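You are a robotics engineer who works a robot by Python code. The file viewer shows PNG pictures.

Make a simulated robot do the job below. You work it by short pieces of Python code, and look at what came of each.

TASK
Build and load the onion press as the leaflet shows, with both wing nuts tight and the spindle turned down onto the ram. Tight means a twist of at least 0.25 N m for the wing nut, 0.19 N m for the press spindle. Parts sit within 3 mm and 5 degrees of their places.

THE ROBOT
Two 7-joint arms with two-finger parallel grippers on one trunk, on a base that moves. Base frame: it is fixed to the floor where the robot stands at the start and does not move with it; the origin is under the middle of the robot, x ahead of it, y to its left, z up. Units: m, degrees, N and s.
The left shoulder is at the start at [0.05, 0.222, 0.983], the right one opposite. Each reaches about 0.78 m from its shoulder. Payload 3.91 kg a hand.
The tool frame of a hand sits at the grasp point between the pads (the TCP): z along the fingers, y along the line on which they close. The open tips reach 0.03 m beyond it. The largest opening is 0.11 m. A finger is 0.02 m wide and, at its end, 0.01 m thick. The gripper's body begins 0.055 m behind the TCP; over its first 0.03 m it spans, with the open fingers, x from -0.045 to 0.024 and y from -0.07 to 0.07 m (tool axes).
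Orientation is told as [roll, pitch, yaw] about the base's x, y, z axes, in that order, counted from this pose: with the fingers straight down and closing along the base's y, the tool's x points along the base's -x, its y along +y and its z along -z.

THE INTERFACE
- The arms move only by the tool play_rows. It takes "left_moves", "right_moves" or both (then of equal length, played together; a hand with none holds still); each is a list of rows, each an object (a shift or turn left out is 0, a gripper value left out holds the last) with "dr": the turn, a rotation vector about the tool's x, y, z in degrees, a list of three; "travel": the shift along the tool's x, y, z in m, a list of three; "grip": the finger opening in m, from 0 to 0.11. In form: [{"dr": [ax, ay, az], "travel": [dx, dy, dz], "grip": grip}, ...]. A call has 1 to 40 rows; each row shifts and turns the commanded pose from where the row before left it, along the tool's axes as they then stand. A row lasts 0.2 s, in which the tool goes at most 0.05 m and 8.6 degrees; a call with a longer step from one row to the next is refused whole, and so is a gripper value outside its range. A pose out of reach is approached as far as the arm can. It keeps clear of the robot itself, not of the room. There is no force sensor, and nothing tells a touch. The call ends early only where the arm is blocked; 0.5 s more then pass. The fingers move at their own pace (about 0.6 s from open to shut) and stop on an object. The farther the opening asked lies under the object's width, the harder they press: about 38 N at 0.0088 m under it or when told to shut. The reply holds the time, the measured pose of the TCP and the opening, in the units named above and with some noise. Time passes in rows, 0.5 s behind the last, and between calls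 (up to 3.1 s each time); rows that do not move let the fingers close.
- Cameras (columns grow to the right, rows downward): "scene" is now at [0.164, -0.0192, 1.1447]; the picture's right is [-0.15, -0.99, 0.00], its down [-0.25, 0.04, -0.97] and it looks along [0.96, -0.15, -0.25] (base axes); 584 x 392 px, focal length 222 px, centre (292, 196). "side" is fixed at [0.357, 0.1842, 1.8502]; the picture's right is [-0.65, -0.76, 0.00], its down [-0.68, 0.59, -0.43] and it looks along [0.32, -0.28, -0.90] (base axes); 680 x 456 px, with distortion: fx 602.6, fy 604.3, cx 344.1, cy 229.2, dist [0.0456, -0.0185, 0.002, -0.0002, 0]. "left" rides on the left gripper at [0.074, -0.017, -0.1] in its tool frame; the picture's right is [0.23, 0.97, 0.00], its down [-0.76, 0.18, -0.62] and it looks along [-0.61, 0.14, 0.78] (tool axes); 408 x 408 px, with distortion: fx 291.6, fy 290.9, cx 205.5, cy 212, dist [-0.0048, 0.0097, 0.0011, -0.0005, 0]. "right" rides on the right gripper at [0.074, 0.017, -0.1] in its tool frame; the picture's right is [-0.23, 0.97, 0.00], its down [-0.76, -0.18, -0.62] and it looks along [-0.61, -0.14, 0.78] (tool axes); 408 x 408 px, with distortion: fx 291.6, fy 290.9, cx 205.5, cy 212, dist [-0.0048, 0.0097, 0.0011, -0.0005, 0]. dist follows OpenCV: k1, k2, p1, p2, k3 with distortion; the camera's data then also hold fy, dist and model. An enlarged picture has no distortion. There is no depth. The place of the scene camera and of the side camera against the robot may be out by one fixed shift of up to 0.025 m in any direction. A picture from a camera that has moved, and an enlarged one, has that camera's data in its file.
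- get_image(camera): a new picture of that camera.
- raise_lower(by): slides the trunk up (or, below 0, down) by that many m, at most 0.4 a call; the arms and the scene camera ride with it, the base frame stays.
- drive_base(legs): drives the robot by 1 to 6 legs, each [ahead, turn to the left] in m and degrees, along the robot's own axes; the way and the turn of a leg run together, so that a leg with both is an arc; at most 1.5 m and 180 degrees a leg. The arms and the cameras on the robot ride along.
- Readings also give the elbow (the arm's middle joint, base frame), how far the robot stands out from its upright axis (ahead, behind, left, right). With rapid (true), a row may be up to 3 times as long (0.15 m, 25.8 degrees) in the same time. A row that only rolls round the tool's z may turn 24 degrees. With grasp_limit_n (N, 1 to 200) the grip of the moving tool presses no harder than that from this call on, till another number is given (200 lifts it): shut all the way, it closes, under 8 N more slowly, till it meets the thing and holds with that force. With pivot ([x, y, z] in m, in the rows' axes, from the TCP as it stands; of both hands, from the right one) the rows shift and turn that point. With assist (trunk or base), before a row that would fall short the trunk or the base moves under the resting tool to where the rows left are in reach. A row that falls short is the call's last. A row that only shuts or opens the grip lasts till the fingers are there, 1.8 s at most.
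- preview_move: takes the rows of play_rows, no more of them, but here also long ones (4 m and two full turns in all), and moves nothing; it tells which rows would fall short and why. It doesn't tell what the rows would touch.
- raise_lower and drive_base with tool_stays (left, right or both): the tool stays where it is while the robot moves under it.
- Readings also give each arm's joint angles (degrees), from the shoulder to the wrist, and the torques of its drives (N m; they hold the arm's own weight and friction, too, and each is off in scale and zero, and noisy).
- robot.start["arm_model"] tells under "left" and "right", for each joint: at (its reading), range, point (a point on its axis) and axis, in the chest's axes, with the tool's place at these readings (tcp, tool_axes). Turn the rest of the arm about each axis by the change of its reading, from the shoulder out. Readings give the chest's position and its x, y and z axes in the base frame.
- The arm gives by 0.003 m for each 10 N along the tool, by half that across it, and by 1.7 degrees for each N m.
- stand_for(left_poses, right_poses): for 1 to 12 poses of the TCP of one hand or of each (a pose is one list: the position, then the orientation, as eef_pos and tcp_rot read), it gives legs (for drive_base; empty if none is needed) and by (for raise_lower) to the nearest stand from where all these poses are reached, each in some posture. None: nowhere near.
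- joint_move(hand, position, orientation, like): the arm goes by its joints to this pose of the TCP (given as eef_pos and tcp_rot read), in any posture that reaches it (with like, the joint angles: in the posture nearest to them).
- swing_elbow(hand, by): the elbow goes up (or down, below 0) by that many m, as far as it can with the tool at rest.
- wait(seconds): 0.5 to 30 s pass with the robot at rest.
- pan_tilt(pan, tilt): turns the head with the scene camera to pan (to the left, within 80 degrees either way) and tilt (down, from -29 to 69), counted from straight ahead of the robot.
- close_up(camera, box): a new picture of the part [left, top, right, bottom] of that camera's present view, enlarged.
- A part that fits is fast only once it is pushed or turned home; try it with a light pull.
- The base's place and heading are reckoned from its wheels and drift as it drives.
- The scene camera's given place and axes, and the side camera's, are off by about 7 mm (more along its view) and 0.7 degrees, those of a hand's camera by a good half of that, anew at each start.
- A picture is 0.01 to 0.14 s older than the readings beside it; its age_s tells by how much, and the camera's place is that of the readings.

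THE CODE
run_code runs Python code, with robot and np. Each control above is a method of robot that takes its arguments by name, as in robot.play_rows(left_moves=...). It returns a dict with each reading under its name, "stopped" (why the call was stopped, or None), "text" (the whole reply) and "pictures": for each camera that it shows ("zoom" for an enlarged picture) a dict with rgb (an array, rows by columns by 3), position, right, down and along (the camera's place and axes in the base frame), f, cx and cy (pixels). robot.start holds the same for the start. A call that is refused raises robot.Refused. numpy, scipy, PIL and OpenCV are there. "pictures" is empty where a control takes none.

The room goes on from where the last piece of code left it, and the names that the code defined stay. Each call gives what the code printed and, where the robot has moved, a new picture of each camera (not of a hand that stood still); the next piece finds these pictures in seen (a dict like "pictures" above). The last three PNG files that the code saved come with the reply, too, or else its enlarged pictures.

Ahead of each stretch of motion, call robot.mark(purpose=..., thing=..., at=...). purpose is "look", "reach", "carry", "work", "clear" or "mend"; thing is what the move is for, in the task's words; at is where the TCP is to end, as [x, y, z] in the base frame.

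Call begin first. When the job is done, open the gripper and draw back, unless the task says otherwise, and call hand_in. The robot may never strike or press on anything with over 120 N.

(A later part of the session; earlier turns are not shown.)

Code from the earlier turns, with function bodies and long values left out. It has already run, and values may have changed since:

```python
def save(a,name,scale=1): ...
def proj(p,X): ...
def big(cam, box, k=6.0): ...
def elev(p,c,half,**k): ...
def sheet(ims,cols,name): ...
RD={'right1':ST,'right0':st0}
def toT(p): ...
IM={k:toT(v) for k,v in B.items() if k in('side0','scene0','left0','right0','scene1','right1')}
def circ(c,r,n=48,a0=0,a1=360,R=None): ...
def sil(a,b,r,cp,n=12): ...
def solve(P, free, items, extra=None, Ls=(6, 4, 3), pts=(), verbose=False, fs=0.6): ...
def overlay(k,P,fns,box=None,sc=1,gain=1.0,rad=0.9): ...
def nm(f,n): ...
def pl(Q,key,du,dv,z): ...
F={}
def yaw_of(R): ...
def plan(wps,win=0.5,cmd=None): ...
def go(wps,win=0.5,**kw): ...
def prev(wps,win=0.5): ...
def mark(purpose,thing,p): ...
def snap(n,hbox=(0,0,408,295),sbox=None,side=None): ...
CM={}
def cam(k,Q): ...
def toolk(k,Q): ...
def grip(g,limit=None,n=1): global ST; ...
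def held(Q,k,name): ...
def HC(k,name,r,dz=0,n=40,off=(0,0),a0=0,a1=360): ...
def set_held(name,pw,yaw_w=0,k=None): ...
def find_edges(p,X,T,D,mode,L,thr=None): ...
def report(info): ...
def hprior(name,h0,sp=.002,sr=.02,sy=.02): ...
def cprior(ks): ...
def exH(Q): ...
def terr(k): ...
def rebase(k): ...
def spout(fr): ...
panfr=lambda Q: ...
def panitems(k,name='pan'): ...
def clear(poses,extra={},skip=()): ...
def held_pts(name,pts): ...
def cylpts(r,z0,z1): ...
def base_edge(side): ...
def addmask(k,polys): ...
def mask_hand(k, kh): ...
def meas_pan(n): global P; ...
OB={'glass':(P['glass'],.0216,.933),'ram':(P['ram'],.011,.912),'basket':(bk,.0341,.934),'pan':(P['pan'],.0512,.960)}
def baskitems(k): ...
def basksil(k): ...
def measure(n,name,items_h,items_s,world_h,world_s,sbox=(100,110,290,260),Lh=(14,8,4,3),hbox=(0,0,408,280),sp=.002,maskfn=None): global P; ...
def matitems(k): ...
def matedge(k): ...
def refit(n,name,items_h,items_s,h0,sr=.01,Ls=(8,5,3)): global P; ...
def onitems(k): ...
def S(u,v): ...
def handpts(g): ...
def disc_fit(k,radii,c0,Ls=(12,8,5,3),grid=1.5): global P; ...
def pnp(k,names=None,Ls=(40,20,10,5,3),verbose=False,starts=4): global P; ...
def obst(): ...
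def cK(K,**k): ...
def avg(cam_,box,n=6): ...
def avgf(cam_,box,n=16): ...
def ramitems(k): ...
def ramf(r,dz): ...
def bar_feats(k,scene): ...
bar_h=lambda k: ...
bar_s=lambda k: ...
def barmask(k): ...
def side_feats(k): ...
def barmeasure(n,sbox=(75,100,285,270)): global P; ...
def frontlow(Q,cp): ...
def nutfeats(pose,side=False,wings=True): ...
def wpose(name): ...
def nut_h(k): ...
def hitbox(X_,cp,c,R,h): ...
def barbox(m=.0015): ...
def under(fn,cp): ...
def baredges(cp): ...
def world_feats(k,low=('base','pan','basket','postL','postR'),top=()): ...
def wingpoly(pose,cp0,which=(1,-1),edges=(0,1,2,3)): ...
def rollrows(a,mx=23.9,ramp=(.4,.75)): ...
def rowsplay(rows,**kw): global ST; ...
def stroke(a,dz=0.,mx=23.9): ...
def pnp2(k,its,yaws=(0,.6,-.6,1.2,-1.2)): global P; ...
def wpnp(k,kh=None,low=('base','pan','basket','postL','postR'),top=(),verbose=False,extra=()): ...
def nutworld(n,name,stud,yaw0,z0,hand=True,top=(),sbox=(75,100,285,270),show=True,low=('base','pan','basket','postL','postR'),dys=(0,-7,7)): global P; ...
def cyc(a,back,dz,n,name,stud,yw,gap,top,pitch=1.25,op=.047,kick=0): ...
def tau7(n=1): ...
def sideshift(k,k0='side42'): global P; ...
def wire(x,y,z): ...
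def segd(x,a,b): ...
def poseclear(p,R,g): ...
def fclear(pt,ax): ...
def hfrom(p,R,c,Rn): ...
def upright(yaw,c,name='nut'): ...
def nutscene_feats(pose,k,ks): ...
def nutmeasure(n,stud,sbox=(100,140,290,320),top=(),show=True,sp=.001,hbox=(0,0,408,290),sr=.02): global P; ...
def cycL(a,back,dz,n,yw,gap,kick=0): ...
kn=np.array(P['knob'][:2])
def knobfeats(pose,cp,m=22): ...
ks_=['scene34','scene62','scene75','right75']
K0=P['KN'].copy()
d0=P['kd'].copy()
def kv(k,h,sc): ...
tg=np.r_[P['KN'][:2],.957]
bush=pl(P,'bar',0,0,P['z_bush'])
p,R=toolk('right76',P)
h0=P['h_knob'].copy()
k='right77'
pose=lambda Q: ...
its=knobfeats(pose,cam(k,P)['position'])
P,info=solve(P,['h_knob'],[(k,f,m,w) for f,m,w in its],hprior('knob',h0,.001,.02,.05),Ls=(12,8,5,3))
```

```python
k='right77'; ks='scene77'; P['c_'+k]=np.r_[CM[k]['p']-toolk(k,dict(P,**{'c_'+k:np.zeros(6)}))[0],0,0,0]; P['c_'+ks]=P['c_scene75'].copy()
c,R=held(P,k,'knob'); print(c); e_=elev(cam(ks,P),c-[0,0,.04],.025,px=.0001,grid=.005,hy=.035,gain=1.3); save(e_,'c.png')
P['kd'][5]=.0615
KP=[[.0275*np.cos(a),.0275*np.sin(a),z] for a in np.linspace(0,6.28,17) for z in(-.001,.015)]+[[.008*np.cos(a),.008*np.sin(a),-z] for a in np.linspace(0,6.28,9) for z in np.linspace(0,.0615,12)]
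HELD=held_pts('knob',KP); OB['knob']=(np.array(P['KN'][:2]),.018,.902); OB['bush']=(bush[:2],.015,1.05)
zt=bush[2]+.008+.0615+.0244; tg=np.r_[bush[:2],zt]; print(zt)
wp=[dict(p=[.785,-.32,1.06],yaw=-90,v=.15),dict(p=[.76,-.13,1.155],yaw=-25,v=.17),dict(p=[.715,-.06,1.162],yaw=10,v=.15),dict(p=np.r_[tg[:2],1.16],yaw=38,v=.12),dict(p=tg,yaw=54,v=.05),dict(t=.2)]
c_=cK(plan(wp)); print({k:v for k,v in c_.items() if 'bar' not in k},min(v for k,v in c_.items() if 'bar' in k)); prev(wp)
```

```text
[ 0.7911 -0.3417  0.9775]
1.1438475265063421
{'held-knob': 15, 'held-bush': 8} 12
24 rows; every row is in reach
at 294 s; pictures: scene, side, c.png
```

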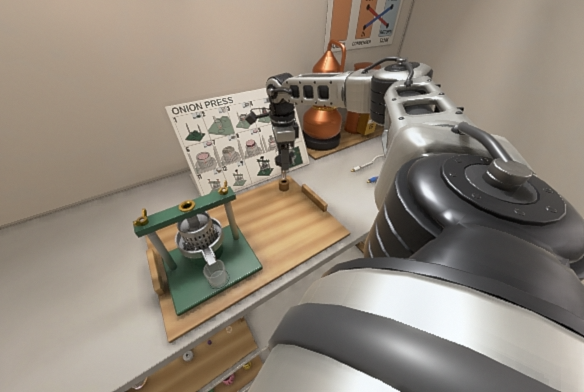

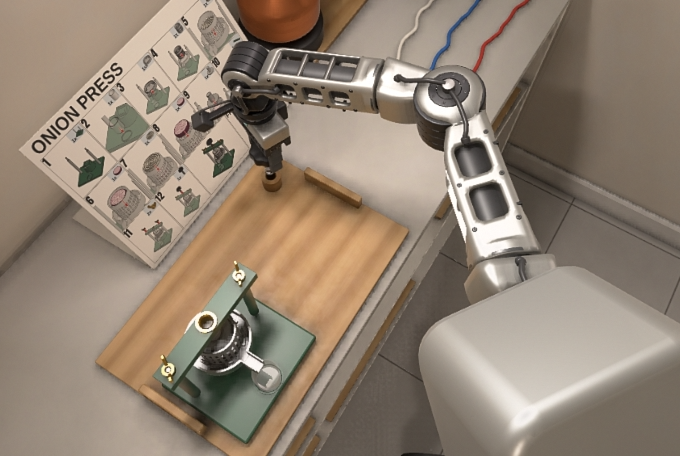

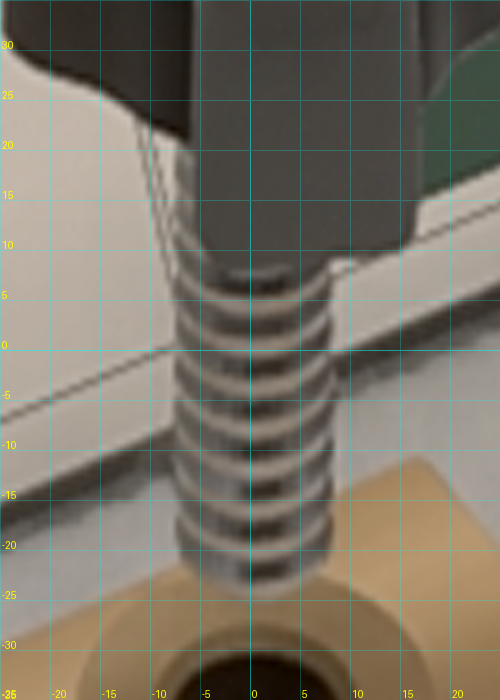

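```python
P['kd'][5]=.060
go(wp)
def shankfeats(pose,cp,z0=.02):
    def f(Q,c_):
        c,R=pose(Q); return sil(c-R[:,2]*z0,c-R[:,2]*(Q['kd'][5]-.003),Q['kd'][4],c_,24)
    return (nm(f,'shank'),'e',.6)
def knobmeasure(n,sp=.001,sr=.02,show=True,hand_world=True):
    global P
    k='right%d'%n; ks='scene%d'%n
    if k not in IM: snap(n,hbox=(0,0,408,290),sbox=(110,110,290,320))
    wh=wpnp(k); ws=wpnp(ks); h0=P['h_knob'].copy(); pose=lambda Q:held(Q,k,'knob'); cp=cam(ks,P)['position']; p,R=toolk(k,P); g=RD[k]['right_opening']; its=[]
    for f,m,w in knobfeats(pose,cp)+[shankfeats(pose,cp)]:
        X_=f(P,cp)[0]; hid=X_[:,2]<P['z_bush']+.001
        for s_ in(1,-1): hid|=hitbox(X_,cp,p+R@[0,s_*(g/2+.0075),-.012],R,np.array([.0125,.009,.044]))
        hid|=hitbox(X_,cp,p+R@[-.01,0,-.085],R,np.array([.036,.06,.032]))
        if f.nm=='shank': c,Rk=pose(P); hid|=hitbox(X_,cp,c+[0,0,.007],Rk,np.array([.028,.028,.009]))
        if (~hid).sum()>=6: its.append((nm(lambda Q,c_,f=f,kp=~hid:tuple(a[kp] for a in f(Q,c_)),f.nm),'e',w))
    m0=IM[ks]['mask'].copy(); IM[ks]['mask']=np.zeros_like(m0); hi=[(f,'e',w) for f,m,w in knobfeats(pose,cam(k,P)['position'])]
    P,info=solve(P,['h_knob'],[(k,f,m,w) for f,m,w in hi]+[(ks,f,m,w*1.5) for f,m,w in its],hprior('knob',h0,sp,sr,.1),Ls=(10,6,4,3)); report(info); IM[ks]['mask']=m0
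    c,R=pose(P); tip=c-R[:,2]*P['kd'][5]
    print('in hand',np.round(P['h_knob'][:3]*1000,2),np.degrees(P['h_knob'][3:]).round(1),'| knob',np.round(c*1000,2),'tip - bush top',np.round((tip-bush)*1000,2),'lean',np.degrees(R[:2,2]).round(2),'heading %.1f'%np.degrees(np.arctan2(R[1,0],R[0,0])))
    if show:
        u_=proj(cam(ks,P),c-[0,0,.035])[0]; b=overlay(ks,P,[f[0] for f in its+ws],box=(u_[0]-160,u_[1]-170,u_[0]+160,u_[1]+170),sc=2.3,gain=1.6)
        a=overlay(k,P,[f[0] for f in wh+hi],box=(300,100,2100,1550),sc=.52,gain=1.2); sheet([a,b],2,'a.png')
    return c,R,tip
c,R,tip=knobmeasure(78)
```

```text
t 298.5 stop None | tcp [ 676.2  -38.6 1142.4] rpy [ 0.1  0.2 53.4] | cmd [ 672.1  -41.4 1143.8] 54.0 | open 0.0549 
   q [105.3, 54.0, -92.4, 102.1, -78.9, 97.9, -160.8] tau [11.03, -1.02, 6.64, -0.53, -0.06, -0.03, 0.01] chest z 1.2405
  right78 193 med|r| 0.24 inl 0.96
   c [0.6  1.55 0.23] [ 0.13  0.14 -0.27]
right78 tool [ 674.73  -40.3  1143.69] minus cmd [ 2.63  1.13 -0.16] rot [ 0.14 -0.   -0.41]
  scene78 466 med|r| 0.17 inl 0.97
  right78 86 med|r| 0.54 inl 0.91
  scene78 98 med|r| 0.31 inl 0.97
in hand [ 0.26  0.06 24.89] [ -1.2  -0.8 112. ] | knob [ 674.48  -40.44 1118.8 ] tip - bush top [3.77 0.97 8.87] lean [-1.33  0.02] heading 165.6
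at 299 s; pictures: scene, right, side, a.png
```

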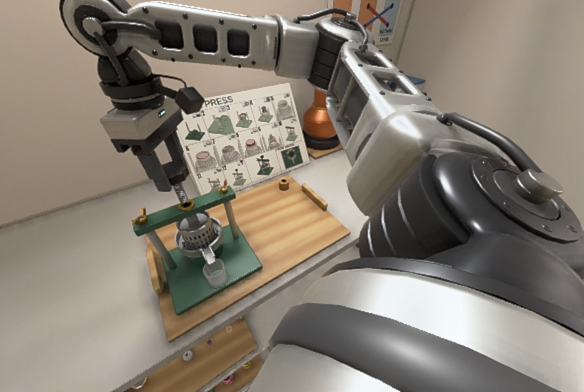

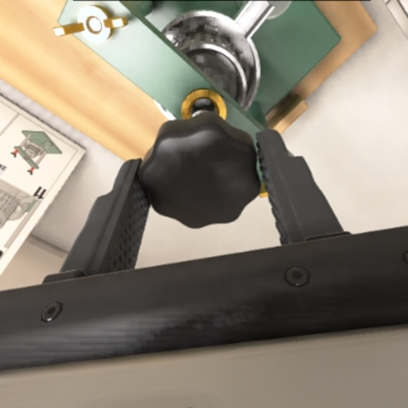

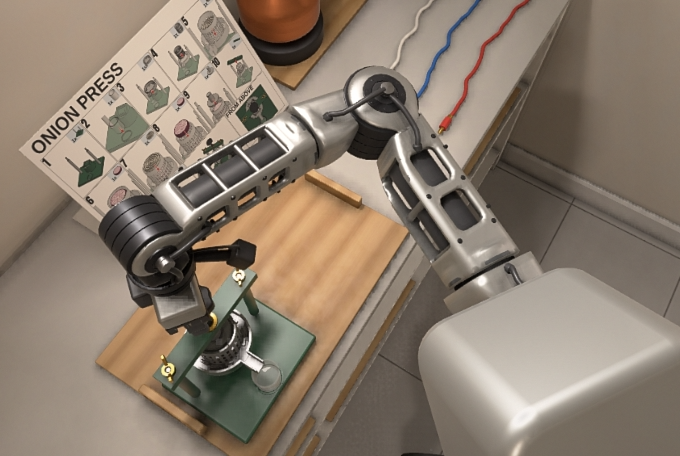

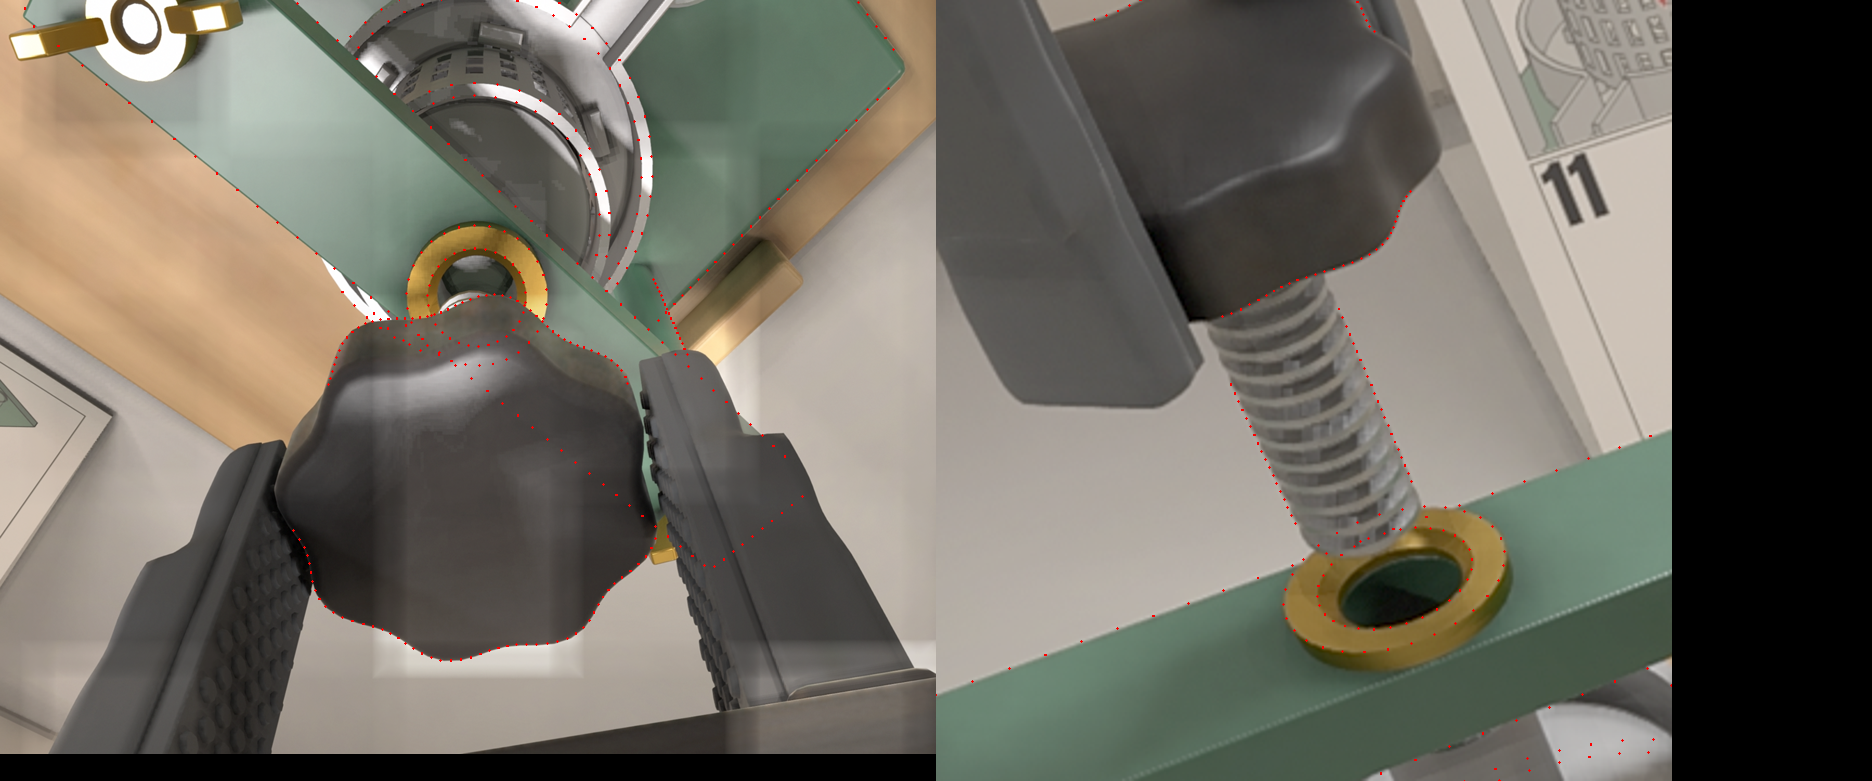

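```python
def knob_scene(n):
    k='right%d'%n; ks='scene%d'%n; pose=lambda Q:held(Q,k,'knob'); cp=cam(ks,P)['position']; p,R=toolk(k,P); g=RD[k]['right_opening']; its=[]
    for f,m,w in knobfeats(pose,cp)+[shankfeats(pose,cp)]:
        X_=f(P,cp)[0]; hid=np.zeros(len(X_),bool)
        for s_ in(1,-1): hid|=hitbox(X_,cp,p+R@[0,s_*(g/2+.0075),-.012],R,np.array([.0125,.009,.044]))
        hid|=hitbox(X_,cp,p+R@[-.01,0,-.085],R,np.array([.036,.06,.032]))
        if f.nm=='shank': c,Rk=pose(P); hid|=hitbox(X_,cp,c+[0,0,.007],Rk,np.array([.028,.028,.009]))
        if (~hid).sum()>=6: its.append((ks,nm(lambda Q,c_,f=f,kp=~hid:tuple(a[kp] for a in f(Q,c_)),f.nm),'e',w*1.5))
    IM[ks]['mask']=np.zeros(IM[ks]['rgb'].shape[:2],np.uint8)
    return its+[(k,f,'e',w) for f,m,w in knobfeats(pose,cam(k,P)['position'])]
P['h_knob']=np.r_[.0004,.0001,.0246,0,0,np.radians(112.2)]; h0=P['h_knob'].copy(); c77=P['c_right77'].copy(); d0=P['kd'].copy()
its=knob_scene(77)+knob_scene(78)
P,info=solve(P,['h_knob','c_right77','kd'],its,lambda Q:hprior('knob',h0,.001,.03,.1)(Q)+[(Q['c_right77']-c77)/[.002,.002,.002,.001,.001,.01],(Q['kd']-d0)/[.0002,.0002,.0005,1e-5,.0005,1e-5]],Ls=(8,5,3),verbose=True)
print(P['h_knob'][:3]*1000,np.degrees(P['h_knob'][3:]),np.degrees(info['sd']['h_knob'][3:]),P['kd']*1000)
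c,R=held(P,'right78','knob'); tip=c-R[:,2]*P['kd'][5]; print((c-bush)*1000,(tip-bush)*1000,np.degrees(R[:2,2]))
k='right78'; tipc=[circ(c-R[:,2]*z_,r_,60,R=R)[0] for z_,r_ in((.058,.008),)]
u_=proj(cam(k,P),tip)[0]; a=overlay(k,P,tipc+[F['bar'][0][0]],box=(u_[0]-150,u_[1]-180,u_[0]+150,u_[1]+60),sc=2.5,gain=1.2)
k='scene78'; u_=proj(cam(k,P),tip)[0]; b=overlay(k,P,tipc+[circ(tip,.006,40,R=R)[0],F['bar'][0][0]],box=(u_[0]-60,u_[1]-50,u_[0]+70,u_[1]+55),sc=5.7,gain=1.4)
sheet([a,b],2,'a.png')
```

```text
scene77 knob far top 29 inl 0.90 med 0.21
scene77 knob near bottom 19 inl 1.00 med 0.17
scene77 shank 30 inl 0.97 med -0.04
right77 knob far top 42 inl 0.98 med 0.01
right77 knob near bottom 46 inl 0.76 med 0.16
scene78 knob far top 28 inl 0.71 med -0.25
scene78 knob near bottom 30 inl 0.93 med -0.14
scene78 shank 40 inl 1.00 med 0.01
right78 knob far top 42 inl 0.98 med 0.12
right78 knob near bottom 41 inl 0.78 med -0.11
[ 0.3099  0.1019 25.2365] [ -0.6345  -0.2979 112.1312] [0.1803 0.1255 0.1314] [26.1203  1.2951 14.5094 -0.0003  7.887  60.    ]
[ 2.3132  0.9775 68.5059] [2.9166 0.9264 8.5089] [-0.5762  0.0489]
at 299 s; pictures: a.png
```

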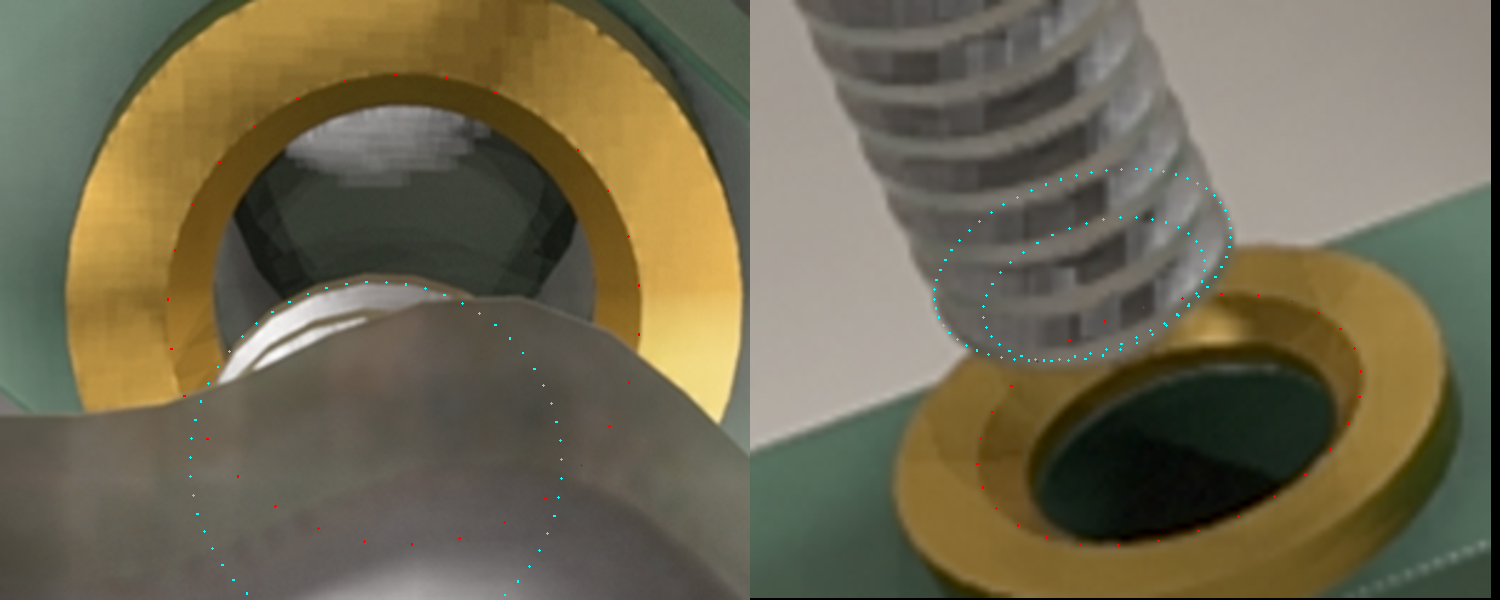

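```python
rebase('right78')
go([dict(d=[-.0025,-.001,-.005],v=.02),dict(d=[0,0,-.009],v=.015),dict(t=.2)],win=.2)
c,R,tip=knobmeasure(79,sr=.005)
```

```text
t 300.0 stop None | tcp [ 673.6  -40.3 1131.8] rpy [-0.1 -0.1 53.2] | cmd [ 672.2  -41.3 1129.7] 53.6 | open 0.0549 
   q [104.1, 54.8, -92.8, 103.6, -80.0, 96.6, -160.0] tau [8.58, -1.85, 4.81, 0.62, 0.55, 0.23, -0.02] chest z 1.2406
  right79 188 med|r| 0.25 inl 0.95
   c [ 1.52  0.44 -1.28] [ 0.07  0.02 -0.07]
right79 tool [ 672.25  -41.46 1132.  ] minus cmd [ 0.01 -0.16  2.31] rot [-0.02 -0.06 -0.03]
  scene79 450 med|r| 0.17 inl 0.96
  right79 83 med|r| 0.39 inl 0.94
  scene79 95 med|r| 0.21 inl 0.94
in hand [ 0.26  0.12 25.34] [ -0.5  -0.5 112.1] | knob [ 672.02  -41.58 1106.66] tip - bush top [ 0.71 -0.01 -3.28] lean [-0.77 -0.14] heading 165.6
at 300 s; pictures: scene, right, side, a.png
```

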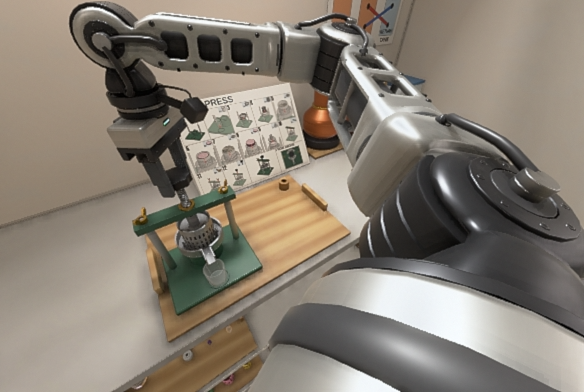

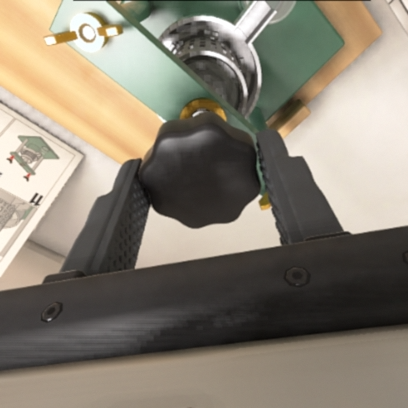

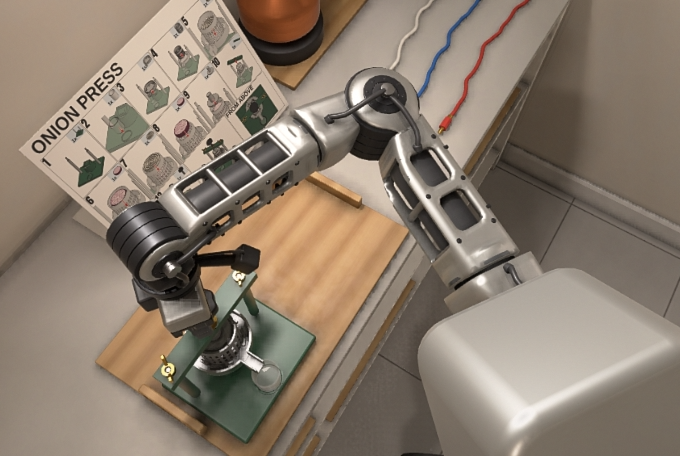

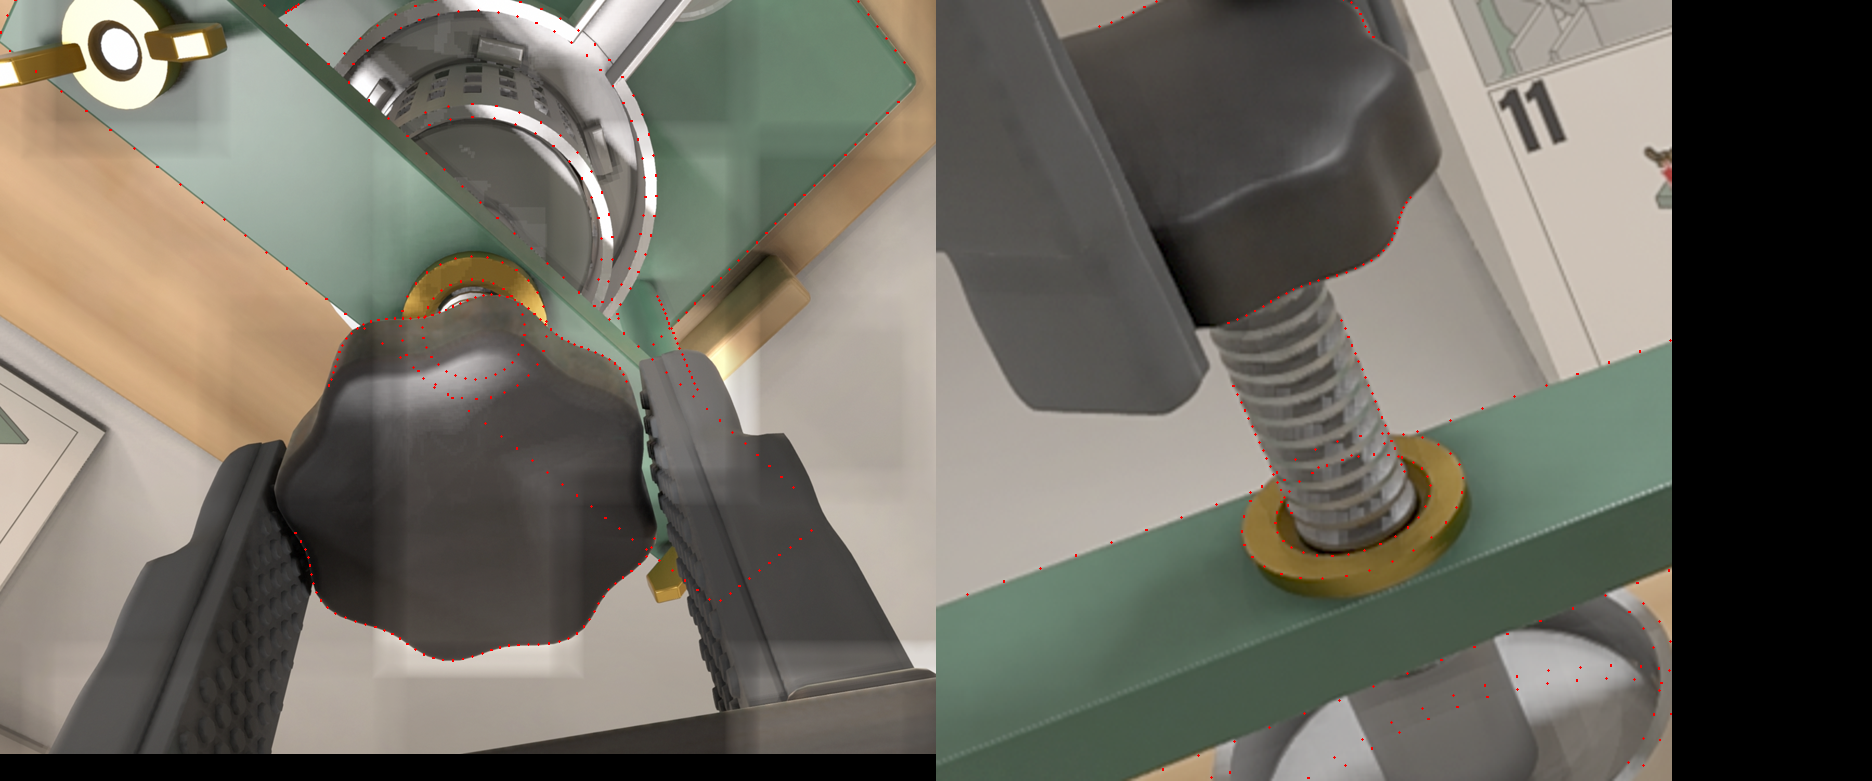

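```python
def helix(a,pitch,mx=23.9,ramp=(.36,.72)):
    return [dict(r_,travel=[0,0,round(r_['dr'][2]/360*pitch,6)]) for r_ in rollrows(a,mx,ramp)]
mark('work','press spindle',bush+[0,0,.06])
try:
    rowsplay(helix(130,.004,mx=16)); FAST=True
except robot.Refused as e:
    print('refused:',e); FAST=False
    rowsplay(helix(130,.004,mx=8.55,ramp=(.6,)))
c,R,tip=knobmeasure(80,sr=.005) if False else (None,None,None)
P['h_knob_prev']=P['h_knob'].copy(); c,R,tip=knobmeasure(80,sr=.005)
```

```text
t 302.4 stop None | tcp [ 673.5  -40.3 1130.9] rpy [  0.1   0.  -76.5] | cmd [ 672.2  -41.3 1128.2] -76.4 | open 0.0549 
   q [107.9, 54.7, -98.0, 103.9, -78.5, 93.9, -30.8] tau [9.03, -1.99, 4.61, 0.43, 0.59, 0.18, 0.02] chest z 1.2414
code14:21: RuntimeWarning: invalid value encountered in sqrt
  a=np.array(a,float);b=np.array(b,float); t=(b-a)/np.linalg.norm(b-a); w=cp-a; w=w-t*(w@t); D=np.linalg.norm(w); w/=D; s_=np.cross(t,w); ca=r/D; sa=np.sqrt(1-ca*ca)
code28:10: RuntimeWarning: invalid value encountered in cast
  ii=np.clip(uv.round().astype(int),0,[W-1,H-1]); ok&=p['mask'][ii[:,1],ii[:,0]]==0
  right80 192 med|r| 0.25 inl 0.95
   c [1.22 0.26 0.21] [-0.21  0.28  0.95]
right80 tool [ 672.03  -41.53 1130.38] minus cmd [-0.2  -0.23  2.13] rot [-0.04 -0.08  1.38]
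  scene80 446 med|r| 0.20 inl 0.95
  right80 85 med|r| 0.55 inl 0.84
  scene80 66 med|r| 0.62 inl 0.94
in hand [ 0.28  0.14 25.33] [ -0.3  -0.2 112.2] | knob [ 672.09  -41.27 1105.05] tip - bush top [-0.25 -0.21 -4.89] lean [0.23 0.35] heading 37.1
at 302 s; pictures: scene, right, side, a.png
```

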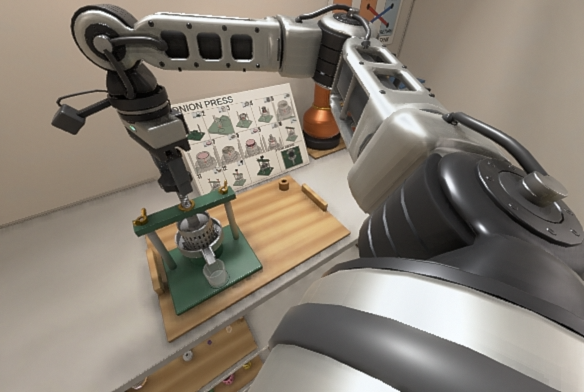

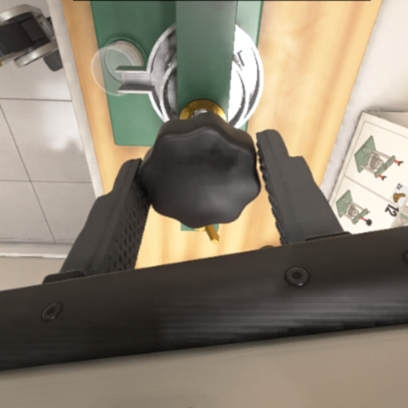

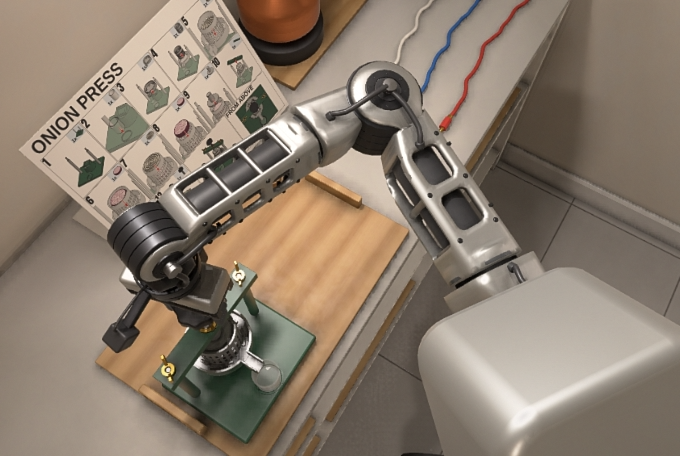

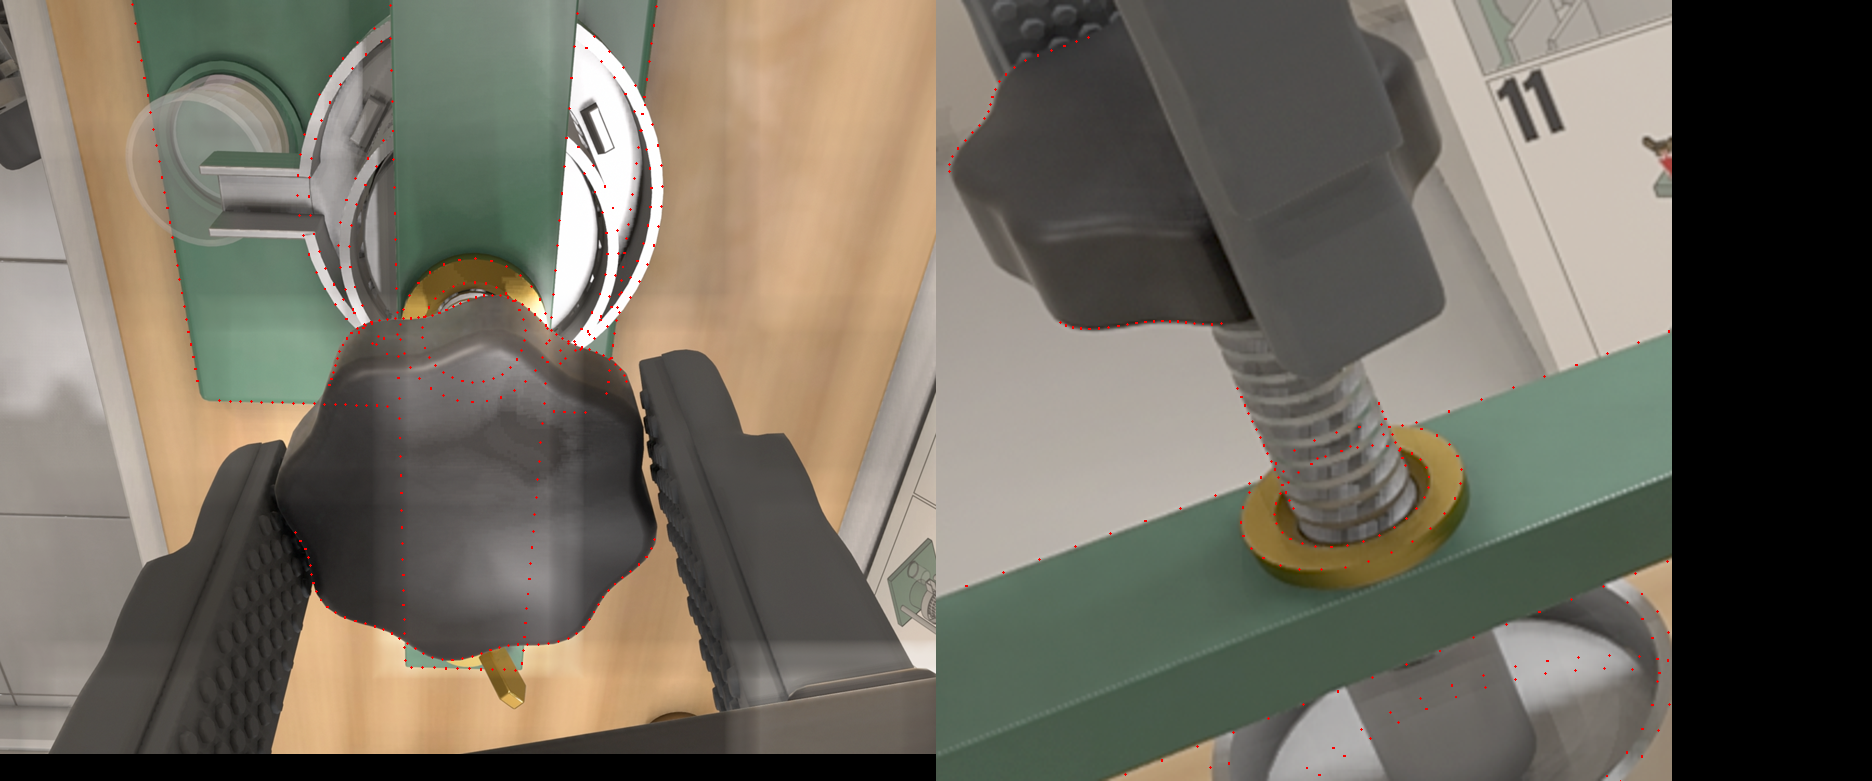

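```python
import warnings; warnings.filterwarnings('ignore')
SL=[(0,1106.66),(130,1105.05)]; tS=130
rowsplay(helix(194,.004)); tS+=194
c,R,tip=knobmeasure(81,sr=.005,show=False); SL.append((tS,c[2]*1000)); print(SL)
assert abs(c[2]*1000-(1106.66-tS/90))<.8
def regrip(back=330,dz=0.):
    rows=[{'grip':.066}]+rollrows(-back,ramp=(.36,.72)); rows[1]['travel']=[0,0,dz]
    rowsplay(rows+[{'grip':0.0}]); P['h_knob'][5]+=np.radians(-back); P['h_knob'][5]=(P['h_knob'][5]+np.pi)%(2*np.pi)-np.pi
regrip(328,-.001)
rowsplay(helix(328,.004)); tS+=328
c,R,tip=knobmeasure(82,sr=.005); SL.append((tS,c[2]*1000)); print(SL)
```

```text
t 304.8 stop None | tcp [ 673.4  -39.5 1126.6] rpy [ 0.1  0.2 89.8] | cmd [ 672.2  -41.3 1126.1] -270.4 | open 0.0549 
   q [117.1, 53.1, -110.5, 103.8, -74.2, 88.0, 161.7] tau [9.18, -2.62, 5.38, 0.03, 0.38, -0.22, 0.07] chest z 1.2411
  right81 168 med|r| 0.23 inl 0.93
   c [ 0.23  0.98 -1.6 ] [0.27 0.09 0.1 ]
right81 tool [ 672.09  -41.39 1128.28] minus cmd [-0.14 -0.09  2.19] rot [-0.07 -0.08  0.79]
  scene81 434 med|r| 0.17 inl 0.95
  right81 82 med|r| 0.59 inl 0.72
  scene81 67 med|r| 0.33 inl 0.97
in hand [ 0.21  0.12 25.37] [ -0.5  -0.1 112.1] | knob [ 672.01  -41.56 1102.91] tip - bush top [ 0.45  0.06 -7.03] lean [-0.52 -0.19] heading -157.6
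[(0, 1106.66), (130, 1105.05), (324, np.float64(1102.9129305698318))]
t 309.7 stop None | tcp [ 672.7  -40.  1127.7] rpy [-0.   0.1 57.6] | cmd [ 672.2  -41.3 1127.1] 57.6 | open 0.0533 
   q [104.1, 54.9, -93.5, 103.9, -80.2, 95.9, -164.4] tau [10.35, -1.92, 6.33, -0.06, 0.41, -0.12, -0.03] chest z 1.2399
t 313.3 stop None | tcp [ 673.3  -40.  1124.2] rpy [ 0.   0.  89.4] | cmd [ 672.2  -41.3 1123.5] -270.4 | open 0.0533 
   q [115.2, 53.6, -108.9, 104.1, -75.4, 88.3, 162.3] tau [9.88, -3.04, 5.71, -0.09, 0.45, -0.19, 0.06] chest z 1.2414
  right82 170 med|r| 0.29 inl 0.92
   c [ 0.92  0.96 -0.35] [0.2  0.19 0.21]
right82 tool [ 672.13  -41.49 1123.22] minus cmd [-0.1  -0.19 -0.23] rot [ 0.   -0.17  0.52]
  scene82 427 med|r| 0.17 inl 0.97
  right82 84 med|r| 0.69 inl 0.68
  scene82 59 med|r| 0.30 inl 1.00
in hand [ 0.08  0.14 24.02] [ -0.6  -0.  143.9] | knob [ 671.99  -41.5  1099.2 ] tip - bush top [  0.52   0.12 -10.74] lean [-0.61 -0.18] heading -125.9
[(0, 1106.66), (130, 1105.05), (324, np.float64(1102.9129305698318)), (652, np.float64(1099.203769126665))]
at 313 s; pictures: scene, right, side, a.png
```

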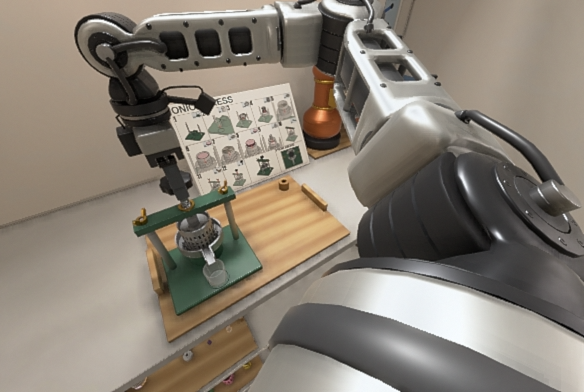

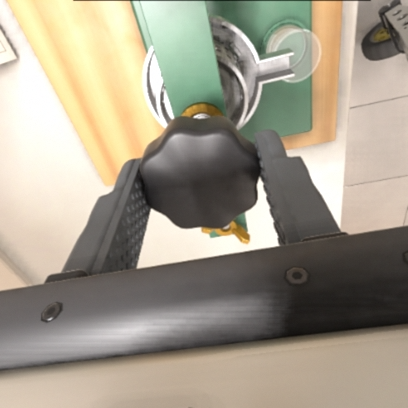

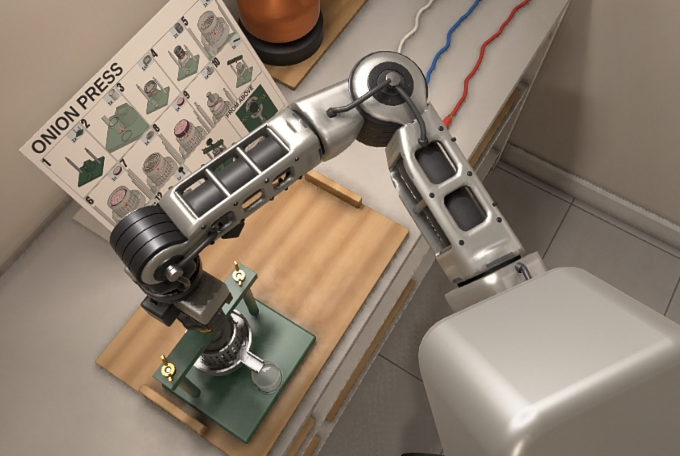

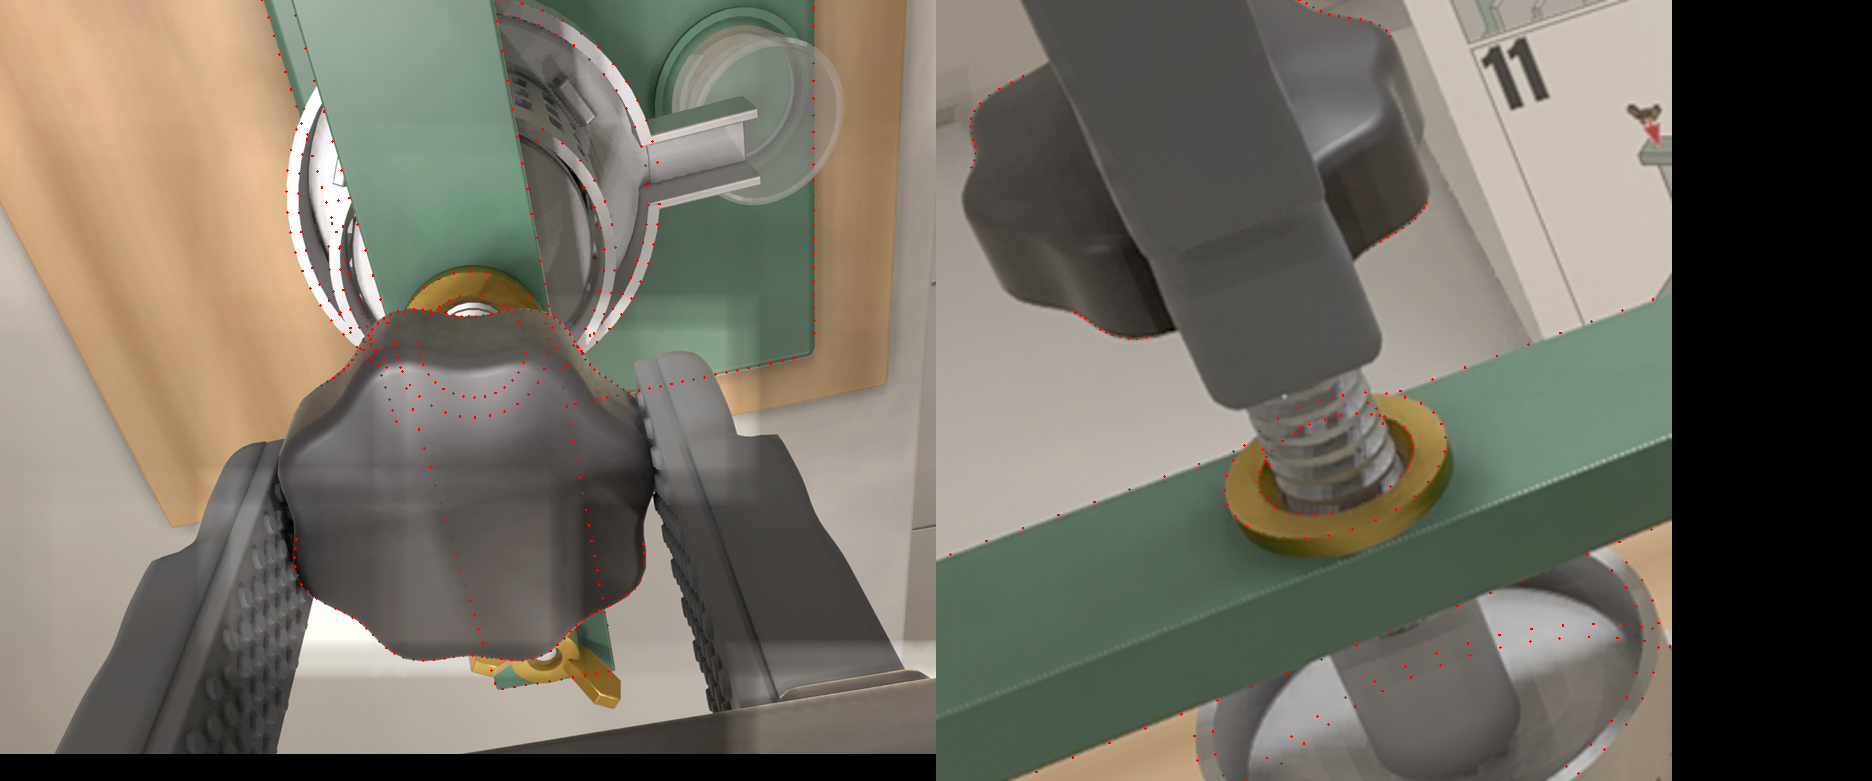

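```python
for n in(83,84,85):
    regrip(328)
    rowsplay(helix(328,.004)); tS+=328
    c,R,tip=knobmeasure(n,sr=.005,show=n==85); SL.append((tS,c[2]*1000)); print(SL[-1],'tip z',tip[2]*1000,'tau',tau7())
    if tau7()>.15 or abs(SL[-2][1]-SL[-1][1]-3.65)>.8: break
```

```text
t 318.3 stop None | tcp [ 673.   -40.4 1123.7] rpy [ 0.   0.  57.8] | cmd [ 672.2  -41.3 1123.5] 57.6 | open 0.0518 
   q [102.8, 55.2, -93.2, 104.4, -81.2, 95.3, -164.2] tau [10.28, -2.03, 6.16, 0.12, 0.38, -0.11, -0.02] chest z 1.2425
t 321.9 stop None | tcp [ 672.5  -40.2 1118.6] rpy [-0.1 -0.1 89.8] | cmd [ 672.2  -41.3 1119.8] -270.4 | open 0.0512 
   q [114.8, 53.9, -109.5, 104.5, -75.9, 87.3, 162.1] tau [9.74, -1.6, 5.05, -0.41, 0.27, 0.36, 0.05] chest z 1.2425
  right83 165 med|r| 0.27 inl 0.92
   c [ 2.39  0.45 -0.01] [0.22 0.04 0.91]
right83 tool [ 672.09  -41.71 1119.14] minus cmd [-0.14 -0.41 -0.68] rot [-0.12 -0.19  1.57]
  scene83 427 med|r| 0.19 inl 0.95
  right83 82 med|r| 0.74 inl 0.70
  scene83 54 med|r| 0.31 inl 1.00
in hand [-0.08  0.11 23.57] [ -0.7  -0.  178.7] | knob [ 672.03  -41.55 1095.57] tip - bush top [  0.73   0.15 -14.37] lean [-0.77 -0.26] heading -90.2
(980, np.float64(1095.5700853614483)) tip z 1035.576094466181 tau 0.05
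t 326.8 stop None | tcp [ 672.4  -39.8 1118.5] rpy [-0.1 -0.1 57.7] | cmd [ 672.2  -41.3 1119.8] 57.6 | open 0.0542 
   q [102.0, 55.3, -92.6, 104.7, -81.8, 95.3, -164.1] tau [10.34, -1.84, 6.14, 0.29, 0.38, -0.08, -0.04] chest z 1.2405
t 330.4 stop None | tcp [ 672.6  -41.9 1115.8] rpy [-0.2  0.  89.5] | cmd [ 672.2  -41.3 1116.2] -270.4 | open 0.0542 
   q [113.9, 54.1, -108.9, 104.8, -76.7, 87.3, 162.6] tau [9.65, -2.56, 5.43, 0.06, 0.43, -0.1, 0.05] chest z 1.2423
  right84 154 med|r| 0.33 inl 0.94
   c [ 1.85 -0.08 -1.76] [0.1  0.12 0.85]
right84 tool [ 672.06  -42.3  1114.63] minus cmd [-0.18 -0.99 -1.54] rot [-0.22 -0.2   1.24]
  scene84 419 med|r| 0.19 inl 0.96
  right84 83 med|r| 0.52 inl 0.78
  scene84 53 med|r| 0.31 inl 0.98
in hand [-0.68  0.13 22.69] [  -0.8    0.  -149.4] | knob [ 672.01  -41.53 1091.94] tip - bush top [  0.93   0.09 -18.  ] lean [-0.98 -0.18] heading -58.6
(1308, np.float64(1091.9404488332445)) tip z 1031.949464049711 tau 0.05
t 335.3 stop None | tcp [ 672.1  -41.4 1113.1] rpy [ 0.   0.2 57.5] | cmd [ 672.2  -41.3 1116.2] 57.6 | open 0.0547 
   q [102.2, 55.2, -93.4, 104.6, -81.7, 94.8, -164.0] tau [10.4, -1.79, 6.29, 0.32, 0.43, -0.09, -0.05] chest z 1.2396
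t 338.9 stop None | tcp [ 673.2  -39.7 1109.2] rpy [-0.2  0.  89.5] | cmd [ 672.2  -41.3 1112.5] -270.4 | open 0.0547 
   q [113.1, 54.1, -108.7, 105.0, -77.2, 87.0, 162.8] tau [10.31, -2.33, 5.55, 0.16, 0.53, 0.33, 0.06] chest z 1.2407
  right85 149 med|r| 0.34 inl 0.93
   c [ 2.56  0.54 -1.02] [0.22 0.09 1.18]
right85 tool [ 672.04  -41.79 1110.13] minus cmd [-0.19 -0.49 -2.4 ] rot [-0.16 -0.03  1.53]
  scene85 413 med|r| 0.18 inl 0.95
  right85 86 med|r| 0.71 inl 0.79
  scene85 53 med|r| 0.22 inl 0.92
in hand [-0.25  0.22 21.73] [  -0.8   -0.  -117.4] | knob [ 671.87  -41.54 1088.4 ] tip - bush top [  0.75  -0.01 -21.54] lean [-0.93 -0.09] heading -26.3
(1636, np.float64(1088.3950359745268)) tip z 1028.4030514380506 tau 0.06
at 339 s; pictures: scene, right, side, a.png
```

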